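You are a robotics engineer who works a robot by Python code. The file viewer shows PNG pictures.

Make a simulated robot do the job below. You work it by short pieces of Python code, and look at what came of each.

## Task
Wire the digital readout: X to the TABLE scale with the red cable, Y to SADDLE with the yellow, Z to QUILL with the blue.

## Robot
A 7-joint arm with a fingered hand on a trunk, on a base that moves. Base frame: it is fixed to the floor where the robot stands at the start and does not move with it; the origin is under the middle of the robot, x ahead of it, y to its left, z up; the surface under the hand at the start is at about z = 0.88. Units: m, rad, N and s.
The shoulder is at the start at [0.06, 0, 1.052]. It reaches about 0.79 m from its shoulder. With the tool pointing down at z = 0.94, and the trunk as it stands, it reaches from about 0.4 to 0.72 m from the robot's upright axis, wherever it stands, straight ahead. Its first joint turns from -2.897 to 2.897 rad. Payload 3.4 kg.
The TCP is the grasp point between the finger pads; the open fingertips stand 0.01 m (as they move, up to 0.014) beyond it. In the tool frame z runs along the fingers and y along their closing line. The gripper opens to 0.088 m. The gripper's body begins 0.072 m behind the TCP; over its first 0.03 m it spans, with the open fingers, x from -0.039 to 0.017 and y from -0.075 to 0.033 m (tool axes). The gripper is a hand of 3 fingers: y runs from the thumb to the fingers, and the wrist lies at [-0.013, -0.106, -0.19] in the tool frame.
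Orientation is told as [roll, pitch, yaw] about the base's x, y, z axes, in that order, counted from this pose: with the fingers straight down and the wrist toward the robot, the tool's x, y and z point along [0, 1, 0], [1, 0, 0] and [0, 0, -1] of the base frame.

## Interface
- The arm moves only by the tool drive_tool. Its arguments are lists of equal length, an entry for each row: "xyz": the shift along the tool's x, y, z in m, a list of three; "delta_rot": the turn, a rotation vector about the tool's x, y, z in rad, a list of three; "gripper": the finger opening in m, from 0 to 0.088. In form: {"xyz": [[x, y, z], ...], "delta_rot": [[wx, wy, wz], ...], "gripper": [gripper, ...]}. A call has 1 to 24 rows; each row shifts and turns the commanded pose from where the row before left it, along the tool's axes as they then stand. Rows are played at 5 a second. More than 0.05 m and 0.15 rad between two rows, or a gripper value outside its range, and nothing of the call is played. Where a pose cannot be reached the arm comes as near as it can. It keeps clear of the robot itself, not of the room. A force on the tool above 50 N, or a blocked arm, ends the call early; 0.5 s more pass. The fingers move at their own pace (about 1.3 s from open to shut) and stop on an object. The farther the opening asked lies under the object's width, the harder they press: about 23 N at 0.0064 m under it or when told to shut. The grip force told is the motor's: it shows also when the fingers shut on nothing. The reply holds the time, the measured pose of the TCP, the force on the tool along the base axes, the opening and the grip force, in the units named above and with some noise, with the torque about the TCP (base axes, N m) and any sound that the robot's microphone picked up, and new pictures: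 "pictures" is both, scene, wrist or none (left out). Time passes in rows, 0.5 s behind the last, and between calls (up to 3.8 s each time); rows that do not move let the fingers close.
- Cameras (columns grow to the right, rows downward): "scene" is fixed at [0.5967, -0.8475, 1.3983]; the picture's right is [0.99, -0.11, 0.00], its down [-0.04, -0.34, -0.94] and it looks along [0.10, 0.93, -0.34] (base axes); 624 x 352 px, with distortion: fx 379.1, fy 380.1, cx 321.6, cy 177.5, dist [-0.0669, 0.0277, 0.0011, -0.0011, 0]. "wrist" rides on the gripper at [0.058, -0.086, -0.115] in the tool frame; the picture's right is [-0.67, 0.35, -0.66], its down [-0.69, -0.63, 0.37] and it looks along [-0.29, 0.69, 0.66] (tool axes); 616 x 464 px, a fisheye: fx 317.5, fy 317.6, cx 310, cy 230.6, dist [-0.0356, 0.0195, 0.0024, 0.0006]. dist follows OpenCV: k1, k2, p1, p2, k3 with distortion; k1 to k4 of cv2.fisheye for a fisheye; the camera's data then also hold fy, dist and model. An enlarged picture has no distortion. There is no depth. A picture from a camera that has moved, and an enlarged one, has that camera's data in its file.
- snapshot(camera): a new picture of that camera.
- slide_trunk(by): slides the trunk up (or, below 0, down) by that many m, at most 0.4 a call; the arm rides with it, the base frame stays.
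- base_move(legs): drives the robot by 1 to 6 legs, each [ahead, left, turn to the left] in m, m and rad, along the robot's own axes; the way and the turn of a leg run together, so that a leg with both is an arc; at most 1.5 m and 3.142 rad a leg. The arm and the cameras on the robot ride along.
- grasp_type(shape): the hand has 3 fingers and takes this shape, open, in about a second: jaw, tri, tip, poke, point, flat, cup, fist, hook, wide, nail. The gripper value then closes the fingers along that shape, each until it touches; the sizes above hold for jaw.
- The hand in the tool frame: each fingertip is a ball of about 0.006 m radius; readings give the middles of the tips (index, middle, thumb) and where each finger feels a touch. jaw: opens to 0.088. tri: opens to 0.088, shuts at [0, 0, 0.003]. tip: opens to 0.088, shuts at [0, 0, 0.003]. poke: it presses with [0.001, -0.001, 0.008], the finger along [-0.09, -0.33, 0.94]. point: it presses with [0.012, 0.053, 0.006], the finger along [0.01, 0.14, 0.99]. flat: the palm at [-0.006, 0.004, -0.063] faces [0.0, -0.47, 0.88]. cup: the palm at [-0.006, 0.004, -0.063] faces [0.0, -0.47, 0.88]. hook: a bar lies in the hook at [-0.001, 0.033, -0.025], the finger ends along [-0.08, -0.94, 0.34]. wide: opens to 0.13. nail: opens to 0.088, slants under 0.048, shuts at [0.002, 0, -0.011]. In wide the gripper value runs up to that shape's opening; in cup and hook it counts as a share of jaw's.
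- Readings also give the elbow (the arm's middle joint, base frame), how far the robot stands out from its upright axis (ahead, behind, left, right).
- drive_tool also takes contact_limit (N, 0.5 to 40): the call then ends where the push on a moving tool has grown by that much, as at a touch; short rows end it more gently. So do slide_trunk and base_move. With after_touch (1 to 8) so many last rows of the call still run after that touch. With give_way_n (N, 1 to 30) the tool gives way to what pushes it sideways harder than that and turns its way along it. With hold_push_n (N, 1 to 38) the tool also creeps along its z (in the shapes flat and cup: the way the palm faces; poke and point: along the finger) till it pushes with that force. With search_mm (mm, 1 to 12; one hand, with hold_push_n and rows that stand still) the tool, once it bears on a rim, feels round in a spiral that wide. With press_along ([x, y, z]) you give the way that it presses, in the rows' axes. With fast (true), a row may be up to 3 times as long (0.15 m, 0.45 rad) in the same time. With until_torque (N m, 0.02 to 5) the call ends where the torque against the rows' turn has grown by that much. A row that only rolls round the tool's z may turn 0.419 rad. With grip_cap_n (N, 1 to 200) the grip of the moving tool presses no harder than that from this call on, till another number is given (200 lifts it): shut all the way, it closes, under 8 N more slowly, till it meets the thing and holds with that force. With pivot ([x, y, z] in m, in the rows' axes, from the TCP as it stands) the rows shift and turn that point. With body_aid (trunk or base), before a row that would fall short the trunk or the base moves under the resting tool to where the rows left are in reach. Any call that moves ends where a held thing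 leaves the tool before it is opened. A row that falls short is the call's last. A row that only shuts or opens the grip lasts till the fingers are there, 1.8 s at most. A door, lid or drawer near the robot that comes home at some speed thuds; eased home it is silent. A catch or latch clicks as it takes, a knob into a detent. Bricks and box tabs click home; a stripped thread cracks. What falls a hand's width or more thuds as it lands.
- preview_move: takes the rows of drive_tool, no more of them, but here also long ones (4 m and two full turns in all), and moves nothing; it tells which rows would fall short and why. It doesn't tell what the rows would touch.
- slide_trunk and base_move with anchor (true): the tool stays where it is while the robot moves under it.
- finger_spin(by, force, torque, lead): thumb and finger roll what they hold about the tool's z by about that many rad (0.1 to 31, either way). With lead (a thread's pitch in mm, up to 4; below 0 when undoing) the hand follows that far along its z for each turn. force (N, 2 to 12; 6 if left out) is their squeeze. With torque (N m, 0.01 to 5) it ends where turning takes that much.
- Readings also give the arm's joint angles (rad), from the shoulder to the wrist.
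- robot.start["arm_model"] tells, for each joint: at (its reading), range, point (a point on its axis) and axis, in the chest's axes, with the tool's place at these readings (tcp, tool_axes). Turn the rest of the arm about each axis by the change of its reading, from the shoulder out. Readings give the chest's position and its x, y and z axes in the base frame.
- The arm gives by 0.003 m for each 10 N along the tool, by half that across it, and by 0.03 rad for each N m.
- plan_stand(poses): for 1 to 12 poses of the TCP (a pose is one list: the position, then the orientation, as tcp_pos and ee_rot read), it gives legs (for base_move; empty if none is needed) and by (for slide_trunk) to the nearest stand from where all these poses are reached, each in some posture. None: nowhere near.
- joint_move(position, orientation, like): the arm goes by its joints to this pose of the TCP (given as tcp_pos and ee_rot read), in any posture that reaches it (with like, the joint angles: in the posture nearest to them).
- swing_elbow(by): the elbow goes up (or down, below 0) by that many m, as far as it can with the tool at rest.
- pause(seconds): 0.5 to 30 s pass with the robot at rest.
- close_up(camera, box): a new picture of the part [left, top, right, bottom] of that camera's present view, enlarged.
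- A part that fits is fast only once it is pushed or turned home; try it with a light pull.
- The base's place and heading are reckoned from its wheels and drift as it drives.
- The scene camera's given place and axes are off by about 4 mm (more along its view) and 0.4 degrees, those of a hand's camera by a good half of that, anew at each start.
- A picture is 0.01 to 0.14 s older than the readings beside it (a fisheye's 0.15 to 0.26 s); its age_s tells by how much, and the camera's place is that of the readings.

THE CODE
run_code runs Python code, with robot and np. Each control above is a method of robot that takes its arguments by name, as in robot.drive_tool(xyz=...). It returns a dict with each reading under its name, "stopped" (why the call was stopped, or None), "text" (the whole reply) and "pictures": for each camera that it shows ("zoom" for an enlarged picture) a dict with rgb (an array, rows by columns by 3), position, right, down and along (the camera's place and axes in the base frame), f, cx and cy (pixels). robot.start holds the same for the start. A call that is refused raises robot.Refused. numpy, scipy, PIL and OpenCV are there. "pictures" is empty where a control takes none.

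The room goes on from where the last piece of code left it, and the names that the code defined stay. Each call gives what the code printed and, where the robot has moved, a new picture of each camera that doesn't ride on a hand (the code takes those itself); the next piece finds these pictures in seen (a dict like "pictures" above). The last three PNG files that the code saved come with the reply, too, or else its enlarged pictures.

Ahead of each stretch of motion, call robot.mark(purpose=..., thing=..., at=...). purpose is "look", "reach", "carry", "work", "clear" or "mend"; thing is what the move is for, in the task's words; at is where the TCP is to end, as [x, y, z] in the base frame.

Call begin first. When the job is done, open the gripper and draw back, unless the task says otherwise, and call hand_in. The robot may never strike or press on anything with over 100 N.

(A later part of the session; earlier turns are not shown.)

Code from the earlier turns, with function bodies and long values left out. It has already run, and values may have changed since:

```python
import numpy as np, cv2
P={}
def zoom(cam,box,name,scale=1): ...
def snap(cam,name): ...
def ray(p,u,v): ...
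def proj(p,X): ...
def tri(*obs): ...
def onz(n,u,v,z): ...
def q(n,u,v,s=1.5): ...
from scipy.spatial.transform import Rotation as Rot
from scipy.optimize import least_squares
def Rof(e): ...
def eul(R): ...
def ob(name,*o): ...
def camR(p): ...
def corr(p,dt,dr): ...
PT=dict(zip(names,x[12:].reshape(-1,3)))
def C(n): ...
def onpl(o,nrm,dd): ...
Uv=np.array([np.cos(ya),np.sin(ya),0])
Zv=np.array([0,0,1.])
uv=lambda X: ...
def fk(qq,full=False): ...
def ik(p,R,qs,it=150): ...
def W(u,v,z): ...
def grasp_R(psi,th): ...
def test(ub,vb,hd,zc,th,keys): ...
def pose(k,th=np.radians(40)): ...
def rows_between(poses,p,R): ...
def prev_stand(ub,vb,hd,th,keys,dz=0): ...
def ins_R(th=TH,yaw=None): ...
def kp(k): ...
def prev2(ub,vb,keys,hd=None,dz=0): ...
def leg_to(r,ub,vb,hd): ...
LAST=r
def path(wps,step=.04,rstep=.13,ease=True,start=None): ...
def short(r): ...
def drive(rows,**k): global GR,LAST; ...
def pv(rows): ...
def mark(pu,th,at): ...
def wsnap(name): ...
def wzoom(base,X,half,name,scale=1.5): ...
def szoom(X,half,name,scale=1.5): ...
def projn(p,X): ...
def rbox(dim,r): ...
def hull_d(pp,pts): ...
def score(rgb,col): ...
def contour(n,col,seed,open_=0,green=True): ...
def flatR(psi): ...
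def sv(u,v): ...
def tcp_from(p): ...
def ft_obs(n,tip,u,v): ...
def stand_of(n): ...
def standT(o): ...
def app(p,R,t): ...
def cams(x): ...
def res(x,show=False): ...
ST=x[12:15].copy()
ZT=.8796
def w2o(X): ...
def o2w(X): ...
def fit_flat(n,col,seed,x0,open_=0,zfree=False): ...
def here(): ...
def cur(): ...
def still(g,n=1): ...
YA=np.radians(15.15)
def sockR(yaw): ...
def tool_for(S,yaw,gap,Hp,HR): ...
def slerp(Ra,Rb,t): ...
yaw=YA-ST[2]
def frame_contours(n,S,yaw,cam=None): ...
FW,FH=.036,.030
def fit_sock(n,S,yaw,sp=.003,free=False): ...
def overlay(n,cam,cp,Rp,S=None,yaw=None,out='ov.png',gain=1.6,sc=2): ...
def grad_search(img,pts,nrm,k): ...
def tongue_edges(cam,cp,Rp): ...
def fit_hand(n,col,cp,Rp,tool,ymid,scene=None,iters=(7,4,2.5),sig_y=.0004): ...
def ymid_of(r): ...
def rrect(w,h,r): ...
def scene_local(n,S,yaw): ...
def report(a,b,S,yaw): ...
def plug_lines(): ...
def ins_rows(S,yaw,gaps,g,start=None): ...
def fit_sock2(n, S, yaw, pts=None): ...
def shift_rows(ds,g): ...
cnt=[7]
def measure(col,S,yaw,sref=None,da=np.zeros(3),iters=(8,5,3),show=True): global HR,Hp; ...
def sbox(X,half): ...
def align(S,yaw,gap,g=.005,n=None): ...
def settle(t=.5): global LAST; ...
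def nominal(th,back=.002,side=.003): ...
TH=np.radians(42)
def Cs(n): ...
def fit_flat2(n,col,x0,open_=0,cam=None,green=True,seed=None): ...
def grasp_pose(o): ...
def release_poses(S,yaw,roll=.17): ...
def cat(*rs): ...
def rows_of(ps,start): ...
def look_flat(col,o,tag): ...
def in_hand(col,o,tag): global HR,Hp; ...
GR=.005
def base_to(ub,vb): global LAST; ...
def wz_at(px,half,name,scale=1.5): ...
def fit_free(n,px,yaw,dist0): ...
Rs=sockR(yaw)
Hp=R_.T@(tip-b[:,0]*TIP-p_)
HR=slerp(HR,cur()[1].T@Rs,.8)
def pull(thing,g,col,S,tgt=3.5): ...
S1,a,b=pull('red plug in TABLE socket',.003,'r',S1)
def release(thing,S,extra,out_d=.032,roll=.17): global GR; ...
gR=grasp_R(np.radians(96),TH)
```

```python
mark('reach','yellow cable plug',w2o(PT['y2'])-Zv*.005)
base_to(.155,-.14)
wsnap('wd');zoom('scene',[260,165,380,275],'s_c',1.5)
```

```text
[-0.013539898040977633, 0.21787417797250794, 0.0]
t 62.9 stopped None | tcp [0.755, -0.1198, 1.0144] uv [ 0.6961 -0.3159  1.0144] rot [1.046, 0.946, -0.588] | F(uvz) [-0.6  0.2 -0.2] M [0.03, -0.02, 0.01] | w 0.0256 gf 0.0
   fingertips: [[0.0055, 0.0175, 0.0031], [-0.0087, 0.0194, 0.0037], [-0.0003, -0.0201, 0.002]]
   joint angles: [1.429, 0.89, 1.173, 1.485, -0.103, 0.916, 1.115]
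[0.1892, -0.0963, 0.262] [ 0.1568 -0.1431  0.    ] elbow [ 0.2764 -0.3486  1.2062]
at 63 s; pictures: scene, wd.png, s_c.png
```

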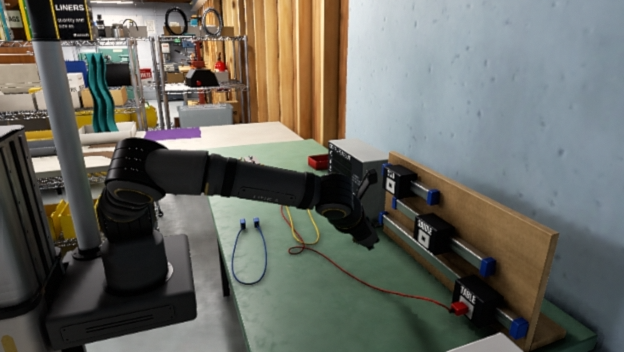

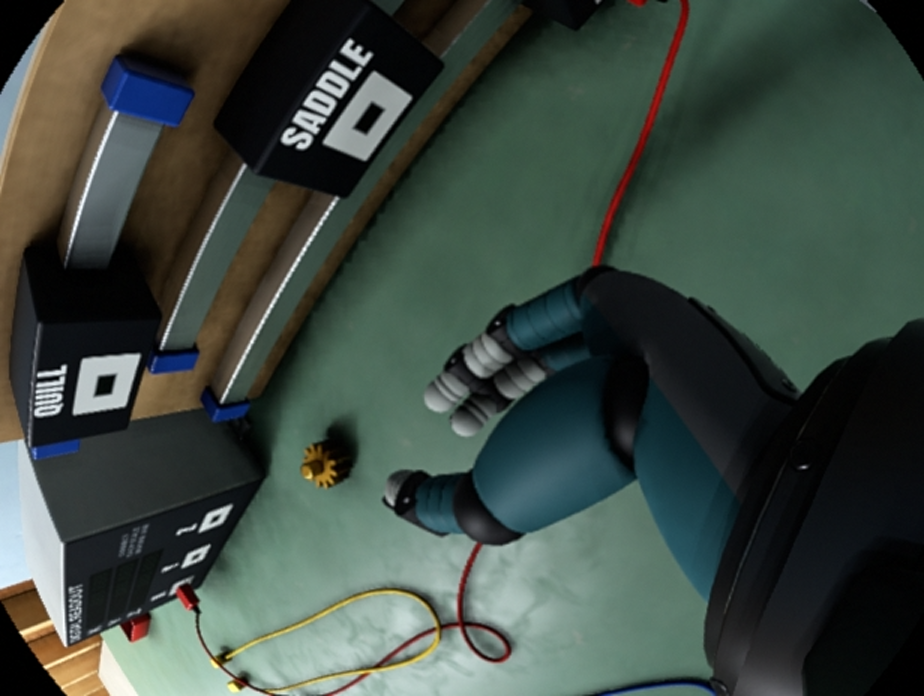

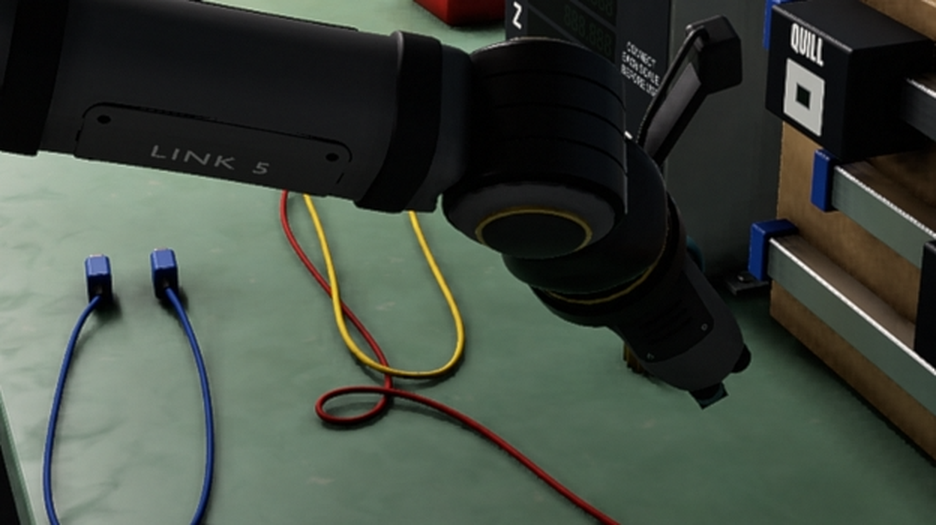

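```python
Vw=np.array([-np.sin(YA),np.cos(YA),0]);PT['S']=PT['Q']-Vw*.1487-Zv*.070;PT['T']=PT['Q']-Vw*.2985-Zv*.140
for k in 'XYZT': PT[k][2]=.9243
def relocate(base,items):
    global ST,yaw,Rs
    cs=[]
    for k,px,half in items:
        n=base+'_'+k;u,v=px[0]/1.5,px[1]/1.5;P[n]=robot.close_up(camera='wrist',box=[int(t) for t in[max(0,u-half),max(0,v-half),min(616,u+half),min(464,v+half)]])['pictures']['zoom']
        o_,d_=ray(C(base),u,v);S=o_+d_*np.linalg.norm(w2o(PT[k])-o_);cs.append((k,C(n),frame_contours(n,S,yaw)[0]))
    def f(o):
        R,t=standT(o[:3]);r=[]
        for k,cam,co in cs: r.append(hull_d(projn(cam,(rrect(FW,FH,.0015)@sockR(YA).T+PT[k]-t)@R+[0,0,o[3]]),co)/cam['f']*1000*.15)
        return np.concatenate(r+[[o[3]/.001,(o[2]-ST[2])/.01]])
    so=least_squares(f,np.r_[ST,0],x_scale=.001);ST=so.x[:3].copy();yaw=YA-ST[2];Rs=sockR(yaw);print('stand',so.x.round(4),'rms mrad',np.std(so.fun[:-2])/.15)
relocate('wd',[('S',(367,117),45),('Q',(106,384),40),('Z',(216,518),25),('Y',(196,556),25)])
oy2=fit_flat2('s3_r','y',np.r_[w2o(PT['y1'])[:2],1.65],5)
oy2=fit_flat2('w_y','y',np.r_[PT['y2'][:2],1.65],9,cam=C('w_y'));oy1=fit_flat2('w_y','y',np.r_[PT['y1'][:2],1.65],9,cam=C('w_y'))
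oy2=np.r_[w2o(PT['y2'])[:2],oy2[2]-ST[2]]
gp,gR=grasp_pose(oy2);p_,R_=cur();pd=flatR(oy2[2])[:,0]
hov=gp+Zv*.04-pd*.004
GR=.026
rows=cat(path([(W(.70,.10,1.01),slerp(R_,gR,.8),.026),(hov+Zv*.03-pd*.02,gR,.026),(hov,gR,.026)],step=.042),still(.026,2));pv(rows)
```

```text
stand [0.0038 0.0012 0.0091 0.0018] rms mrad 1.730017321269206
s3_r [0.601  0.4276] deg 85.6 [-1.1  3.8 61. ]
w_y [0.6413 0.4393] deg 96.5 [-0.1  0.5  0.8]
w_y [0.6016 0.4349] deg 96.6 [0.  0.9 1.6]
18 rows: every row is in reach
at 63 s; pictures: scene, 238_zoom.png, 239_zoom.png, 240_zoom.png
```

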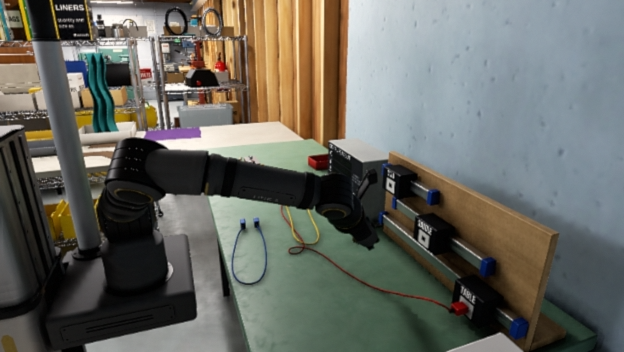

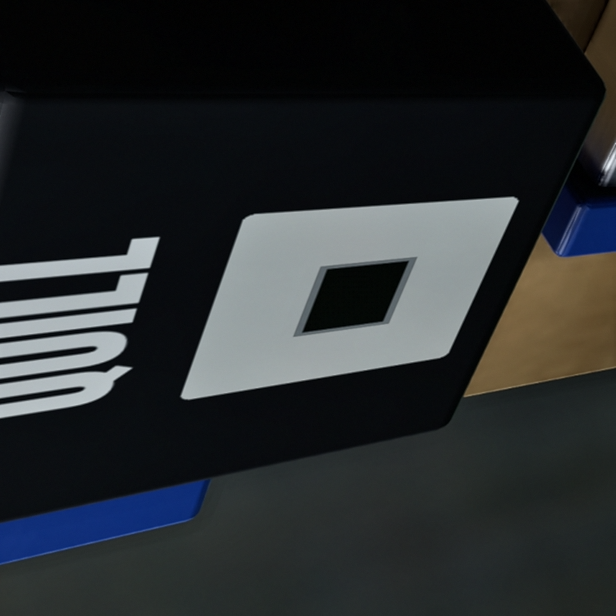

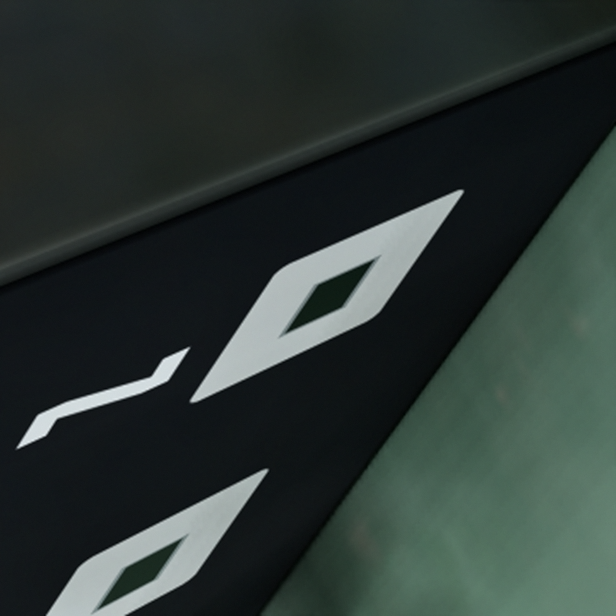

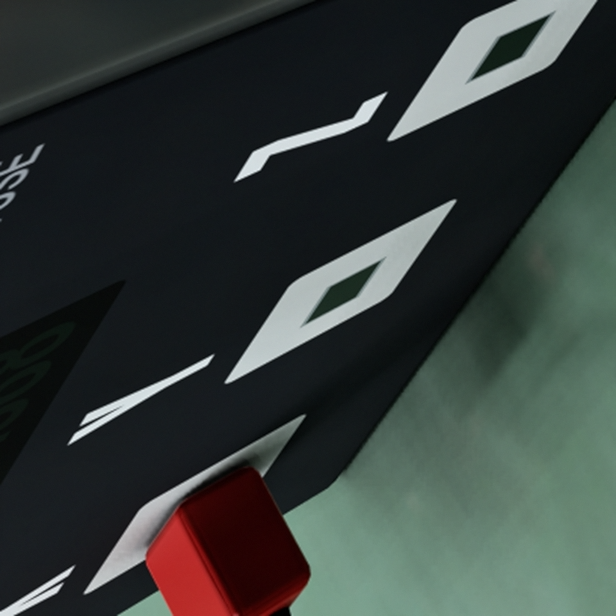

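```python
drive(rows)
o=look_flat('y',oy2,'we')
```

```text
t 67.3 stopped None | tcp [0.6443, 0.4257, 0.935] uv [0.7342 0.2394 0.935 ] rot [0.735, 0.003, 0.101] | F(uvz) [ 1.1 -0.2 -0.1] M [-0.04, -0.02, 0.03] | w 0.0256 gf 0.0
   mean force: [0.13, 0.28, -0.19]
   fingertips: [[0.0055, 0.0175, 0.0031], [-0.0087, 0.0194, 0.0037], [-0.0003, -0.0201, 0.002]]
   joint angles: [-0.653, 0.737, -0.059, 1.457, -0.361, 0.016, 1.401]
   joints allow a turn about the tool's z of: [1.047, -1.92]
Traceback (most recent call last):
  File "code59", line 3, in <module>
    o=look_flat('y',oy2,'we')
  File "code46", line 5, in look_flat
    wsnap(tag);p_,R_=tcp_from(P[tag]);wzoom(tag,np.r_[o[:2],ZT+.012],70,tag+'_z');o2=fit_flat2(tag+'_z',col,o)
                                                                                     ~~~~~~~~~^^^^^^^^^^^^^^^^
  File "code44", line 7, in fit_flat2
    c=contour(n,col,sd,open_,green);z=ZT+DIM[1]/2
  File "code19", line 23, in contour
    lab,_=ndi.label(ndi.binary_opening(m,iterations=open_) if open_ else m);l=lab[int(seed[1]),int(seed[0])];assert l>0
                                                                                                                    ^^^
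AssertionError
at 67 s; pictures: scene, we.png, we_z.png
```

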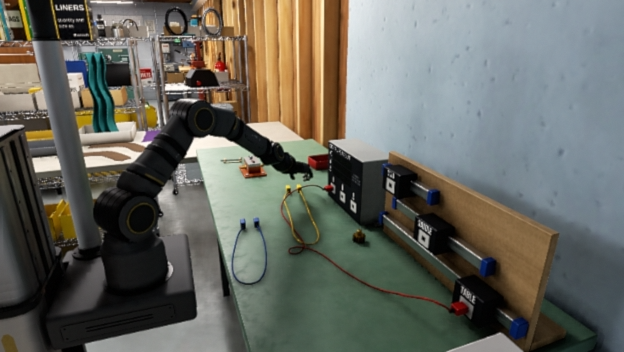

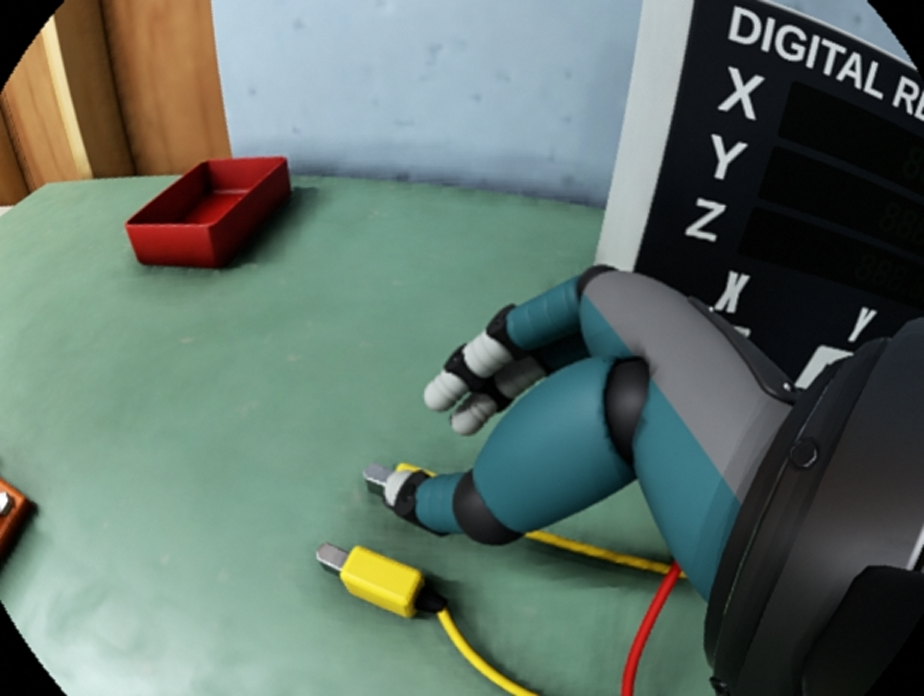

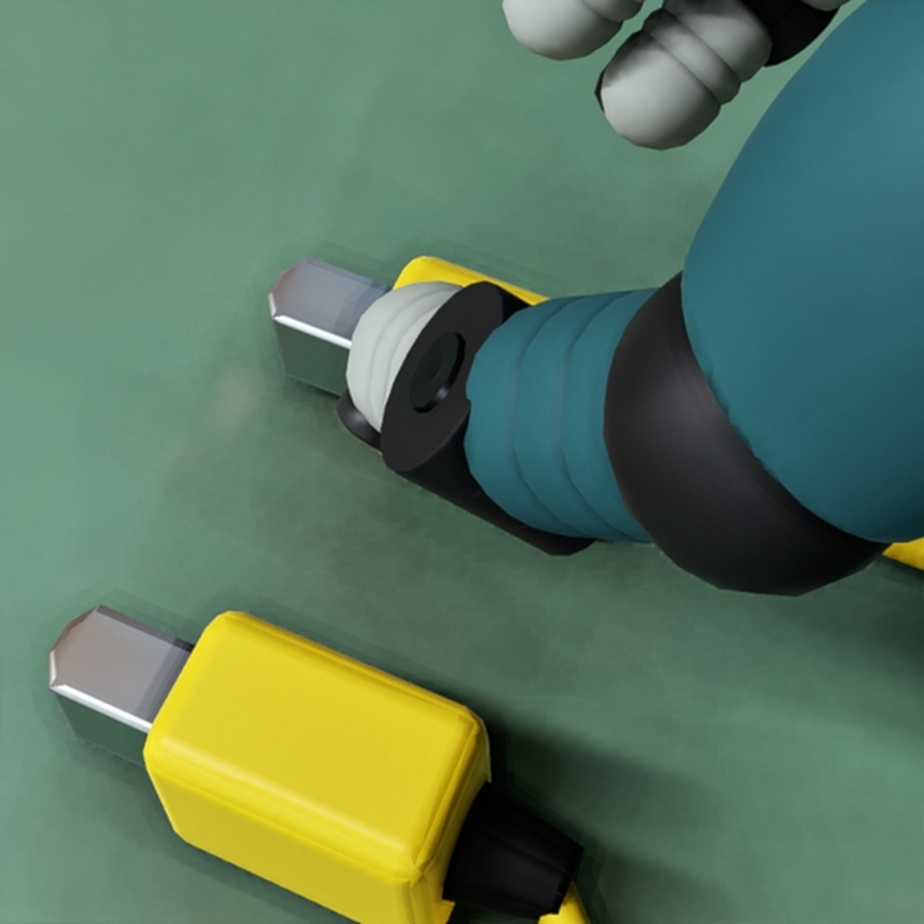

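```python
x1=np.r_[w2o(PT['y1'])[:2],oy2[2]];wzoom('we',np.r_[x1[:2],.89],60,'we_1')
oy1=fit_flat2('we_1','y',x1);o=oy2+(oy1-x1);o[2]=oy1[2];print(oy1-x1,o)
overlay('we_z',C('we_z'),np.r_[o[:2],ZT+.0111],flatR(o[2]),gain=1)
print(cur()[0],LAST['tcp_pos'])
```

```text
we_1 [0.6028 0.4274] deg 95.7 [0.4 1.1 2.8]
[ 0.00111846 -0.00046246 -0.00547981] [0.64202328 0.43131134 1.67027537]
[0.64191753 0.42545828 0.93622504] [0.6443, 0.4257, 0.935]
at 67 s; pictures: we_1.png, ov.png
```

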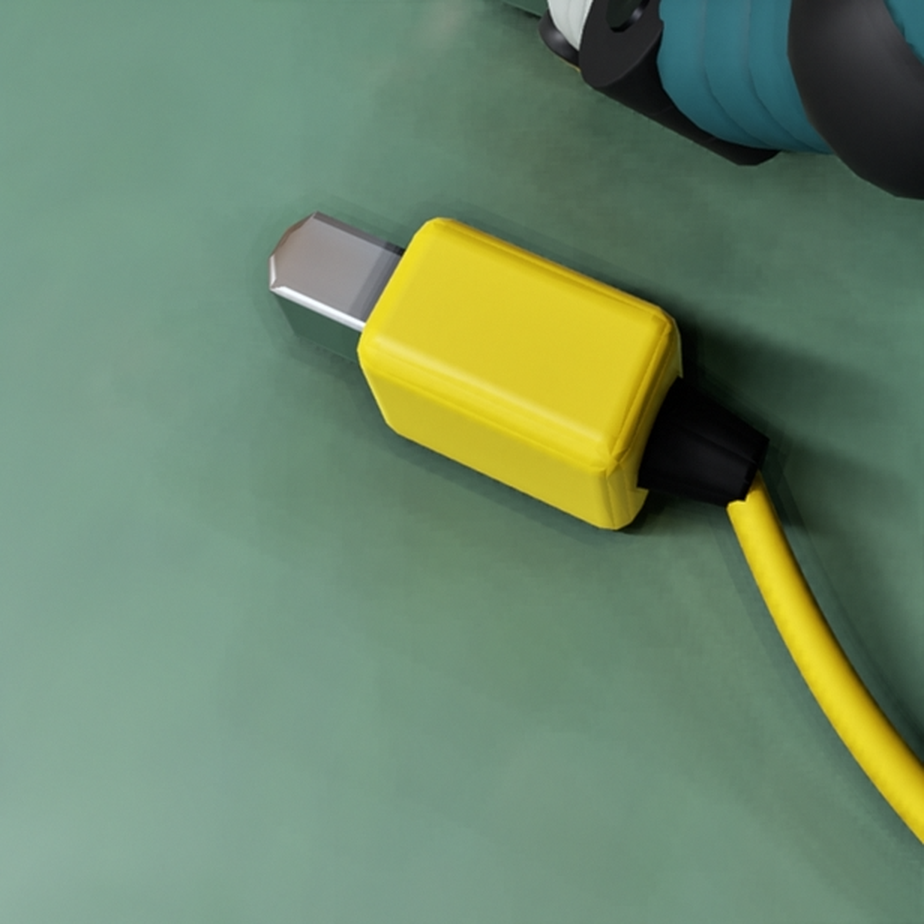

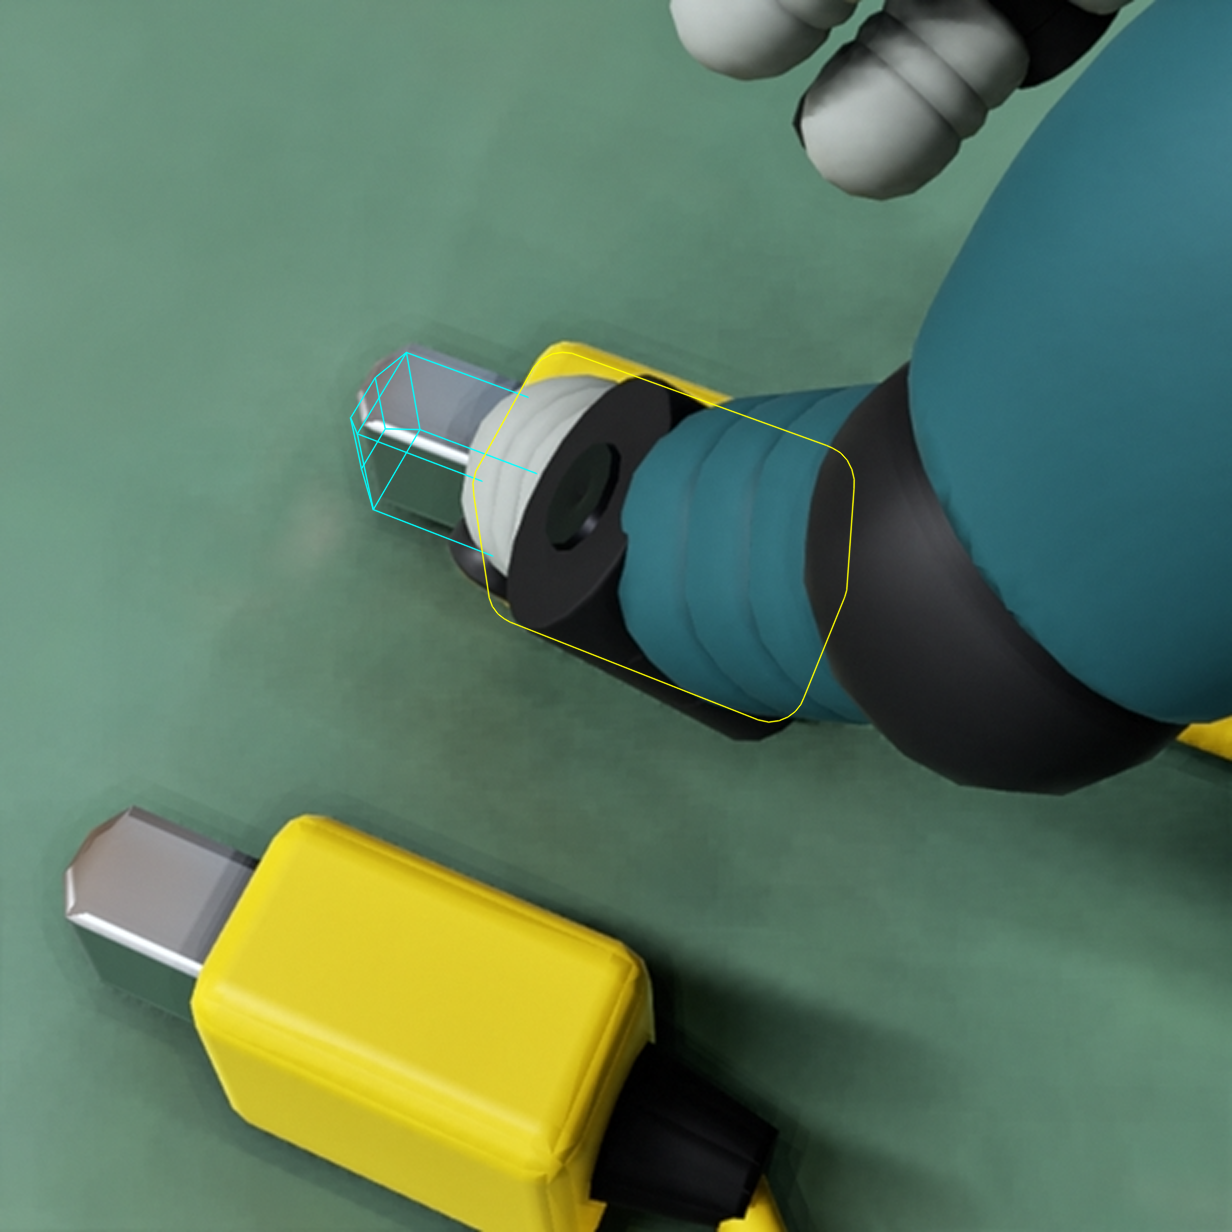

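```python
o[:2]+=flatR(o[2])[:2,2]*.0008
def pick(col,o,tag,dz=.0004):
    gp,gR=grasp_pose(o);gp=gp+Zv*dz
    rows=path([(gp+Zv*.018,gR,.026),(gp,gR,.026)],step=.014);drive(rows)
    o2=look_flat(col,o,tag);return o2
o=pick('y',o,'wf')
```

```text
t 68.6 stopped None | tcp [0.6452, 0.4316, 0.896] uv [0.7366 0.2448 0.896 ] rot [0.736, 0.004, 0.102] | F(uvz) [-0.6 -0.7  0.6] M [0.02, -0.03, -0.01] | w 0.0256 gf 0.1
   fingertips: [[0.0055, 0.0175, 0.0031], [-0.0087, 0.0194, 0.0037], [-0.0003, -0.0201, 0.002]]
   touch: [-, [-0.013, 0.0176, 0.0105], -]
   joint angles: [-0.707, 0.84, -0.129, 1.429, -0.321, -0.061, 1.414]
   joints allow a turn about the tool's z of: [1.047, -1.92]
wf_z [0.6429 0.433 ] deg 96.0 [-3.9  0.2  1.3]
tcp rel plug (along, up, toward fingers) mm [-1.1  6.6  0.7] yaw diff 0.3
at 69 s; pictures: scene, wf.png, wf_z.png
```

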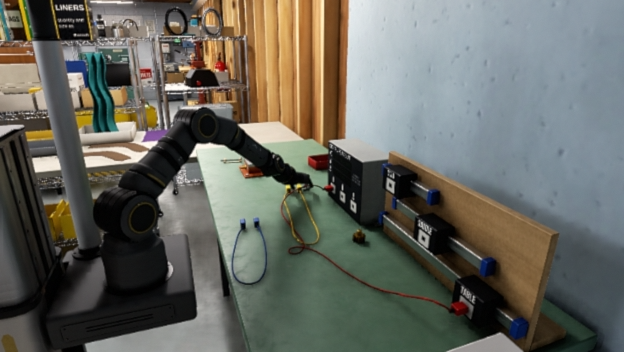

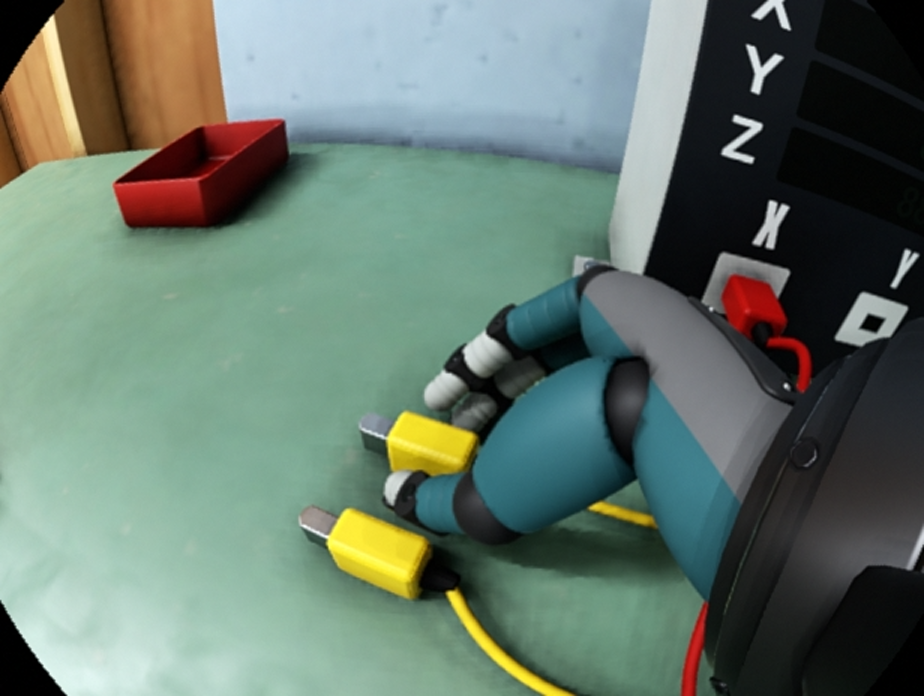

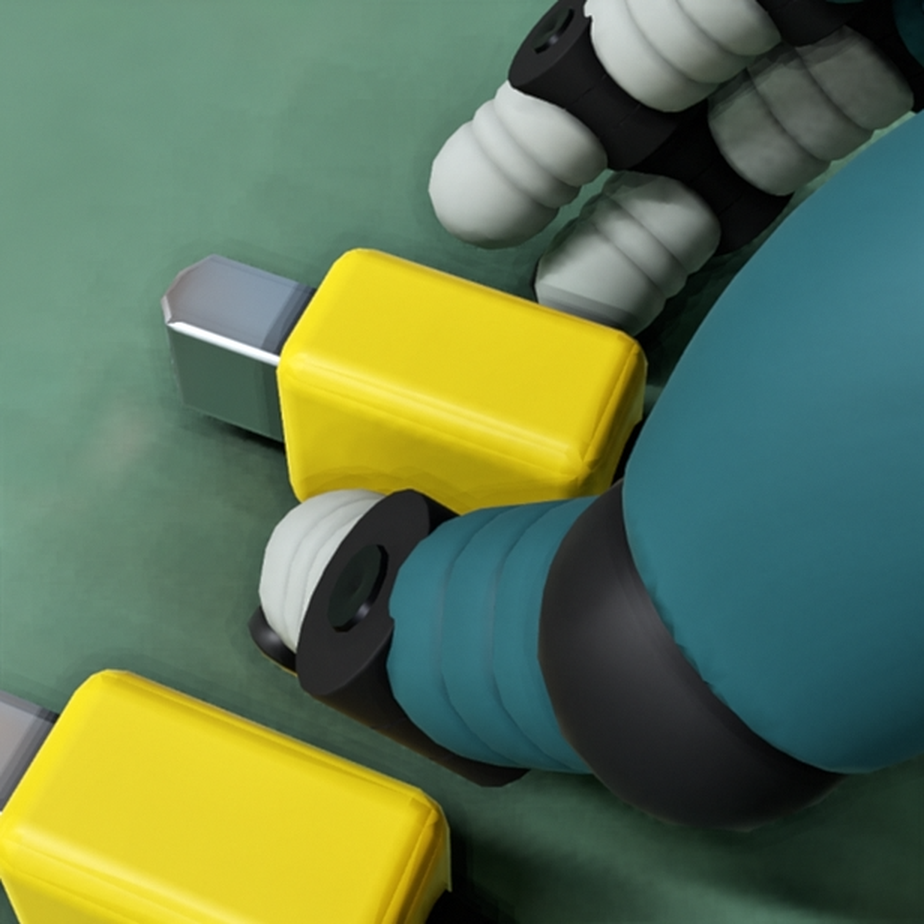

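```python
def score(rgb,col):
    a=rgb.astype(float)+4;R_,G_,B_=a[...,0],a[...,1],a[...,2]
    if col=='r': return (R_-G_)/(R_+G_)-.2
    if col=='y': return (np.minimum(R_,G_*1.1)-B_)/(R_+B_+25)-.36
    if col=='b': return (B_-G_)/(B_+G_+10)-.16
drive(still(.005),grip_cap_n=17)
in_hand('y',o,'wg')
```

```text
t 69.8 stopped None | tcp [0.6451, 0.4317, 0.8957] uv [0.7366 0.245  0.8957] rot [0.734, 0.004, 0.102] | F(uvz) [ 0.4 -0.3  0. ] M [-0.03, 0.02, -0.01] | w 0.012 gf 11.9
   mean force: [0.14, 0.11, 0.27]
   fingertips: [[0.0043, 0.0103, 0.0037], [-0.0093, 0.0124, 0.0026], [-0.0003, -0.0106, 0.0013]]
   touch: [[0.0047, 0.0079, 0.0024], [-0.0084, 0.0086, 0.0032], [0.0006, -0.0069, 0.0018]]
   joint angles: [-0.707, 0.84, -0.131, 1.429, -0.321, -0.061, 1.414]
   joints allow a turn about the tool's z of: [1.047, -1.92]
plug shift [0.37 1.81 1.22] rot deg [-1.95  2.32  1.18] edges [0.1, 0.5, -1.9]
plug shift [ 0.02 -0.01  0.02] rot deg [-0.14  0.14  0.19] edges [0.2, 0.4, -1.9]
Hp [-0.0019  0.0006  0.0043] tcp in plug frame [-1.4  4.5 -0.5] theta 40.8 [-0.048 -0.038  0.998]
at 70 s; pictures: scene, wg.png, wg_z.png, ov.png
```

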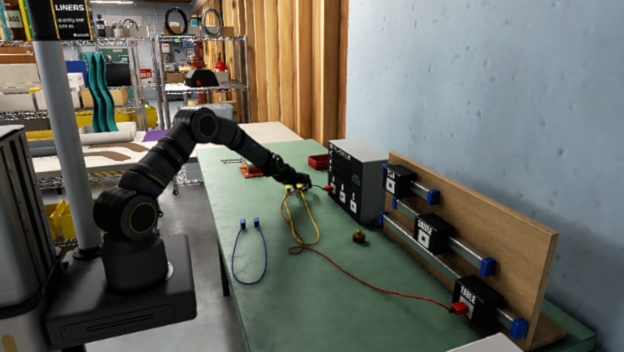

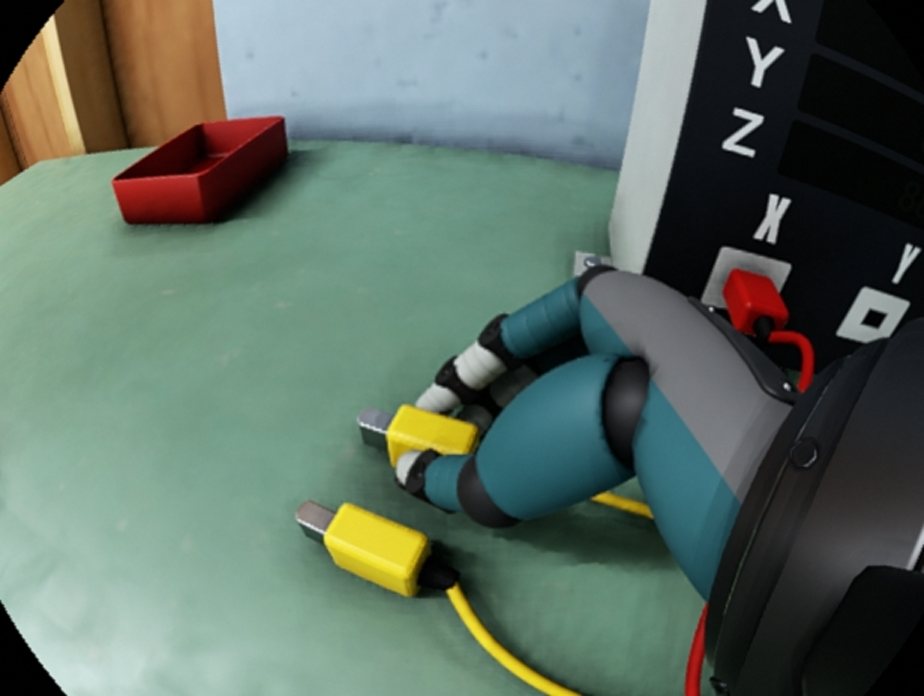

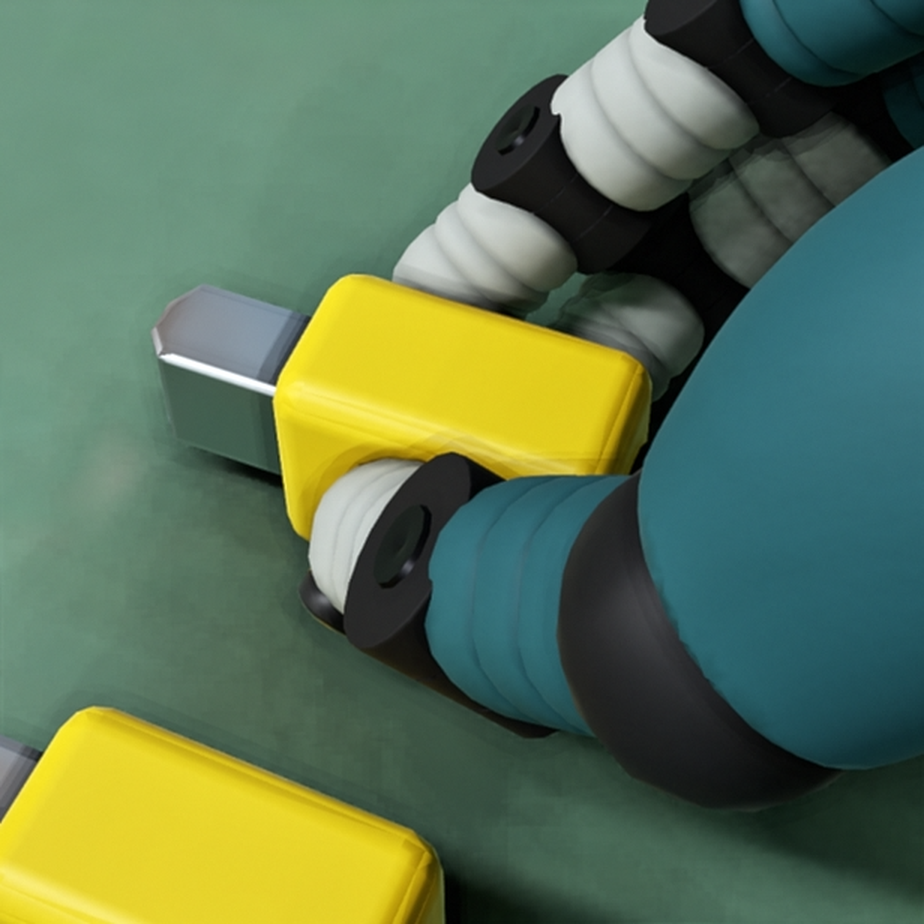

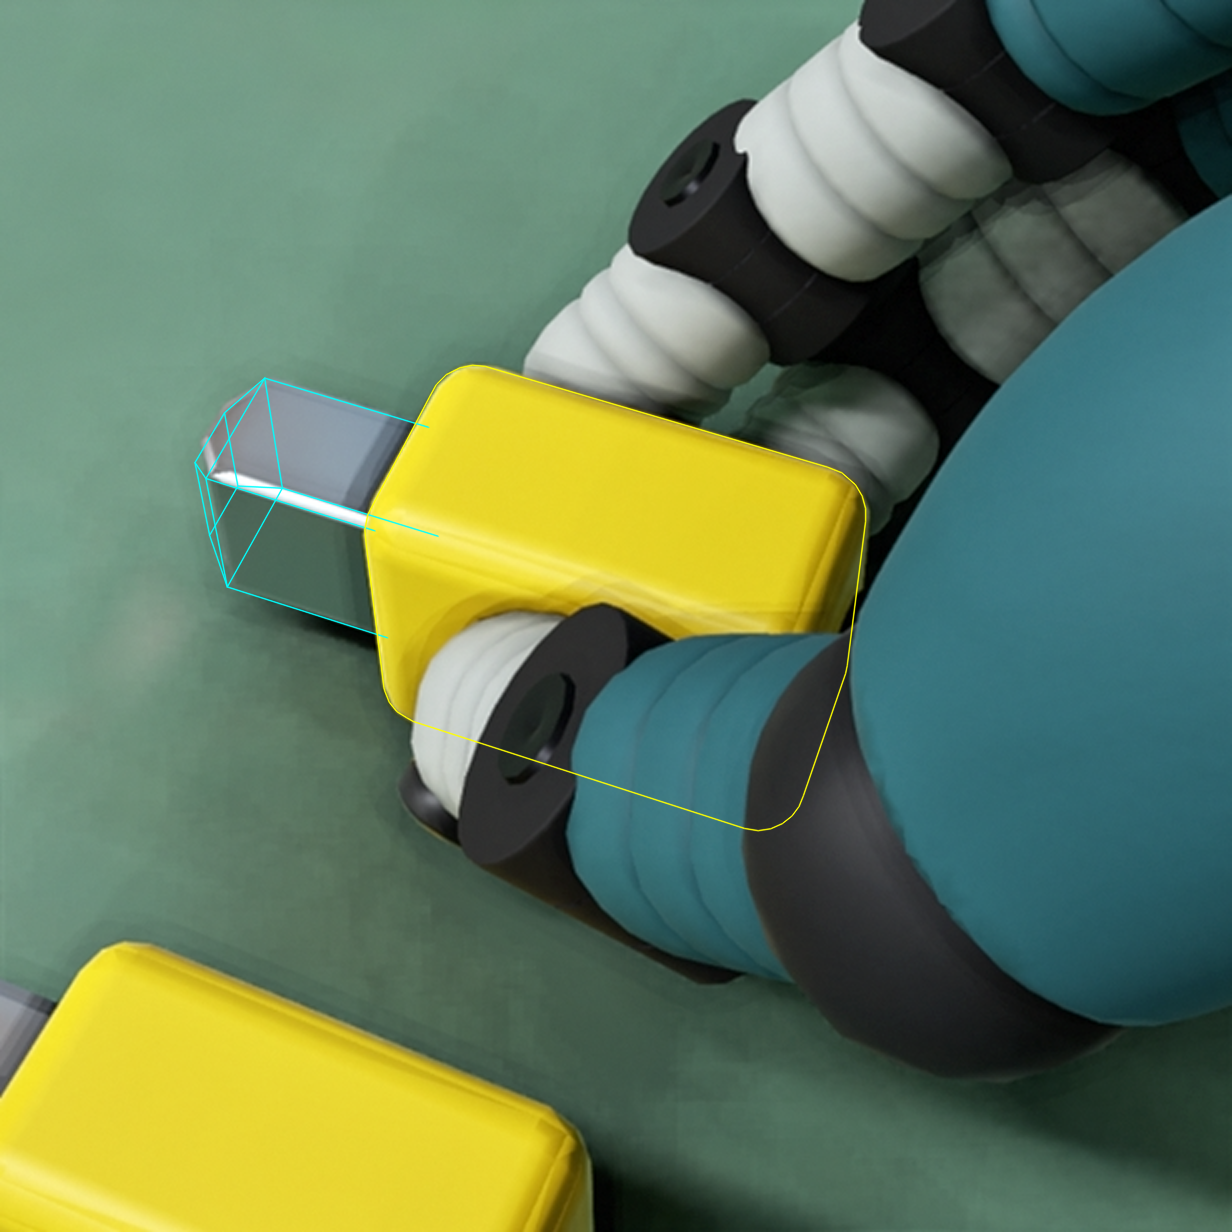

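```python
GR=.005
wzoom('wg',w2o(PT['Y']),32,'wg_Y');SY=fit_sock2('wg_Y',w2o(PT['Y']),yaw)[:3]
SY=(SY+w2o(PT['Y']))/2;SY[2]=.9245
p_,R_=cur();pp,pR=tool_for(SY+Zv*.001,yaw,.007,Hp,HR);print(uv(pp))
rows=cat(path([(p_+W(-.003,-.006,.045),slerp(R_,pR,.04),.005),(W(.715,.15,.998),slerp(R_,pR,.5),.005),(pp+W(-.03,.008,.045),slerp(R_,pR,.93),.005),(pp,pR,.005)],step=.03),still(.005,2));pv(rows)
mark('carry','yellow cable plug to socket Y',tool_for(SY,yaw,-.013,Hp,HR)[0])
drive(rows)
zoom('scene',[260,165,380,275],'s_c',1.5)
S1,a,b=measure('y',SY,yaw)
```

```text
wg_Y sock d(uvz mm) [0.6 1.5 2.6] rot [ 0.0015  0.0001 -0.001 ]
[0.7795 0.0449 0.926 ]
21 rows: every row is in reach
t 74.7 stopped None | tcp [0.7406, 0.2502, 0.9252] uv [0.7804 0.0446 0.9252] rot [-1.502, 1.512, 2.755] | F(uvz) [-0.  -0.8  1. ] M [-0.02, 0.0, 0.02] | w 0.0116 gf 12.1
   mean force: [0.06, 0.14, -0.19]
   fingertips: [[0.0043, 0.0103, 0.0037], [-0.0095, 0.0113, 0.0026], [-0.0003, -0.0106, 0.0013]]
   touch: [[0.0045, 0.0068, 0.003], [-0.0102, 0.0083, 0.0027], [-0.0004, -0.0069, 0.0021]]
   joint angles: [0.503, 0.904, 0.834, 1.665, 0.578, 0.211, 1.682]
   joints allow a turn about the tool's z of: [2.269, -6.283]
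w23_z sock d(uvz mm) [-0.3 -1.8  1. ] rot [0.0019 0.0015 0.0023]
plug shift [-0.25 -0.49 -0.07] rot deg [2.1  0.54 1.07] edges [0.3, 0.0, -1.8]
plug shift [ 0.01 -0.02  0.01] rot deg [0.05 0.02 0.03] edges [0.3, 0.0, -1.8]
tip rel. hole (along, right, down) mm [-8.18 -0.22 -0.41] rot deg [2.01 0.64 1.09]
Hp [-0.0024  0.0006  0.0045] tcp uv [0.7783 0.0434 0.9261]
at 75 s; pictures: scene, s_c.png, w23.png, ov.png
```

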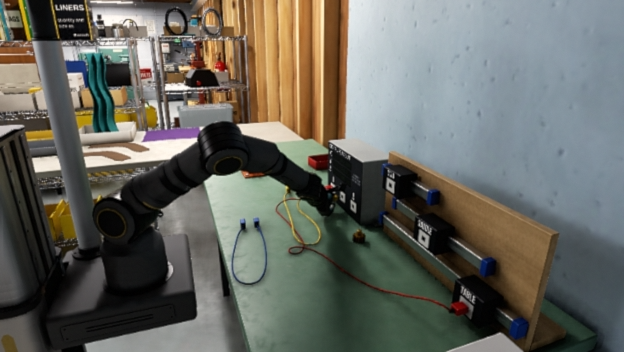

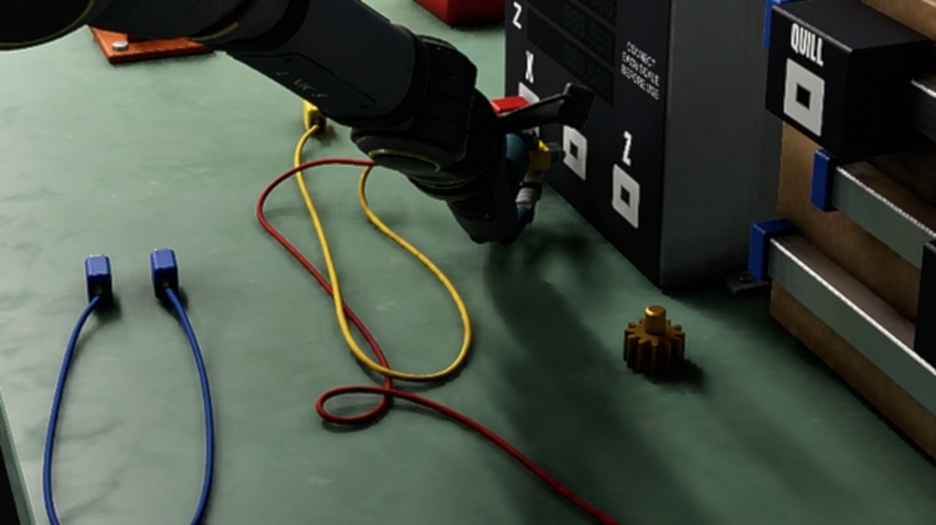

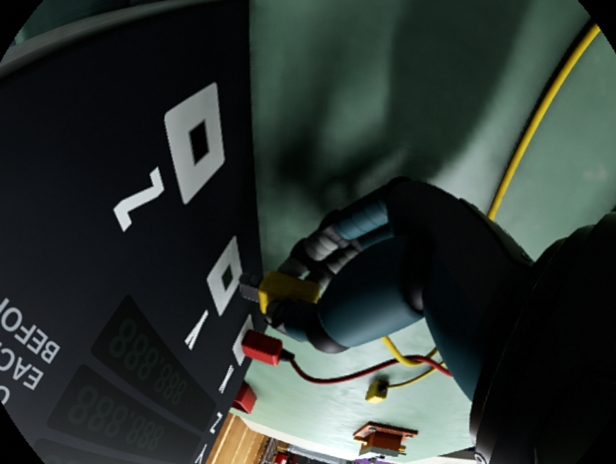

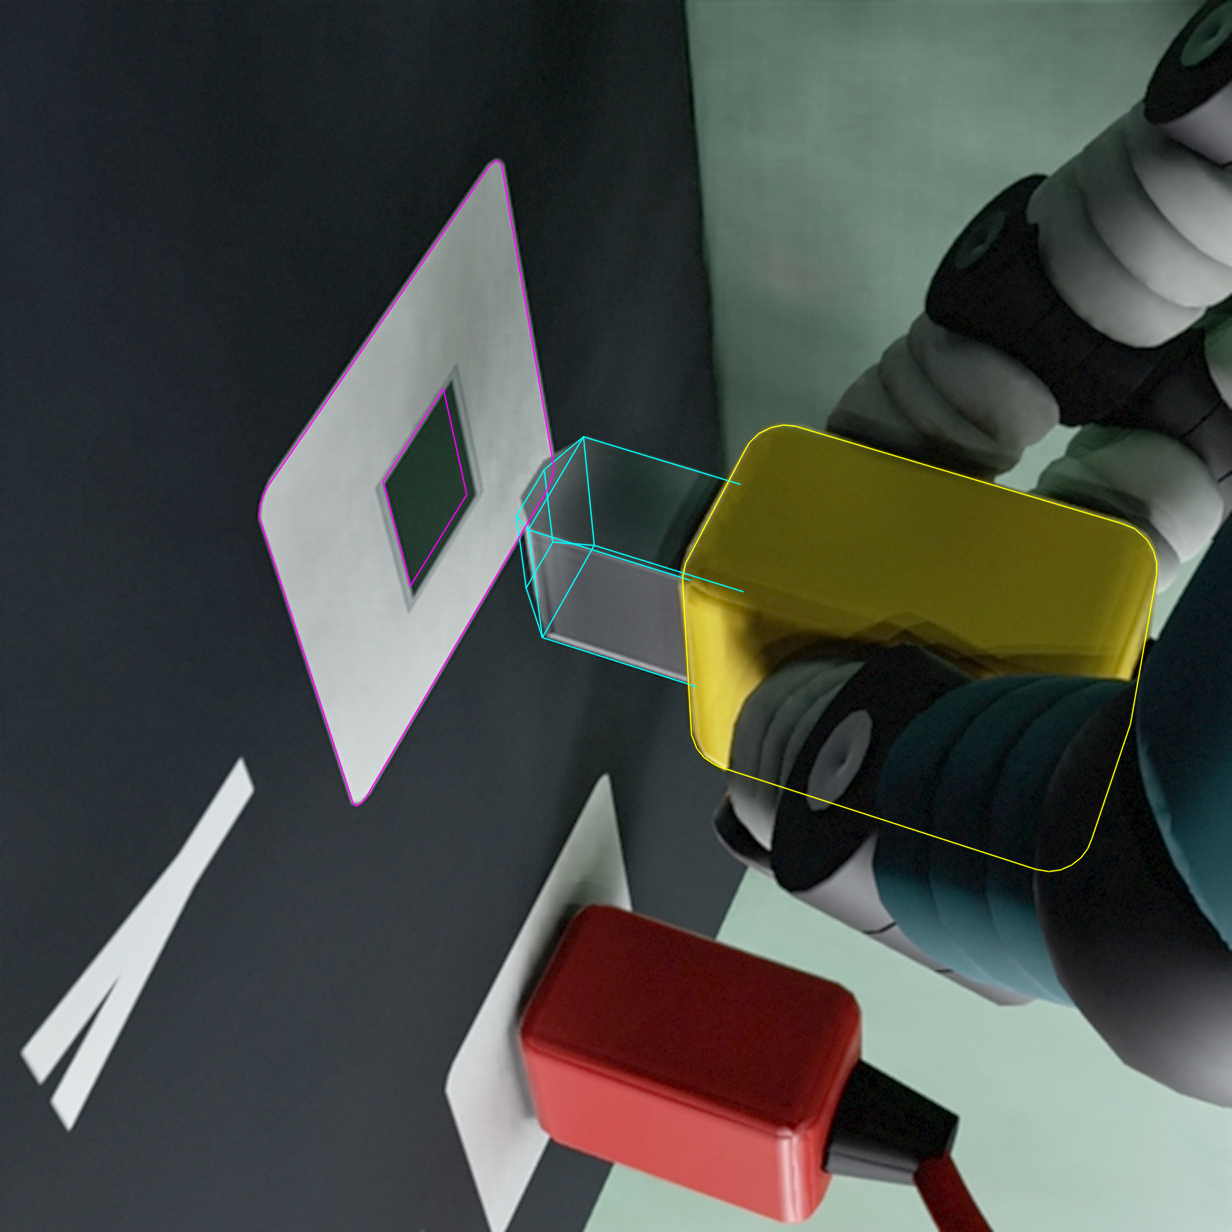

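```python
def scene_check(S,a,b):
    P['stmp']=robot.close_up(camera='scene',box=sbox(o2w(S)-.012*Uv,10))['pictures']['zoom'];sc=scene_local('stmp',S,yaw);overlay('stmp',sc,a,b,S,yaw,'ov2.png')
scene_check(S1,a,b)
def refit_sock(S):
    n='w%d_z'%(cnt[0]-1);cam=C(n);co=frame_contours(n,S,yaw)[0]
    def f(o):
        R=Rot.from_rotvec(o[3:6]).as_matrix()@sockR(yaw);d=hull_d(projn(cam,rrect(FW,FH,.0015)@R.T+o[:3]),co);return np.r_[np.sign(d)*np.sqrt(np.log1p(d**2)),(o[:3]-S)/.01,o[3:]/.004]
    so=least_squares(f,np.r_[S,0,0,0],x_scale=.001);print((uv(so.x[:3]-S)*1000).round(2),so.x[3:].round(4),np.percentile(so.fun[:-6],[5,50,95]).round(2));return so.x[:3]
S2=refit_sock(S1);report(a,b,S2,yaw)
```

```text
scene shift [-2.3  3.9] [-7.2 -0.1  0.5]
[-0.1 -0.1  0.1] [0.0025 0.0013 0.0021] [-0.82  0.02  2.16]
tip rel. hole (along, right, down) mm [-8.12 -0.33 -0.34] rot deg [2.01 0.64 1.09]
at 75 s; pictures: ov2.png
```

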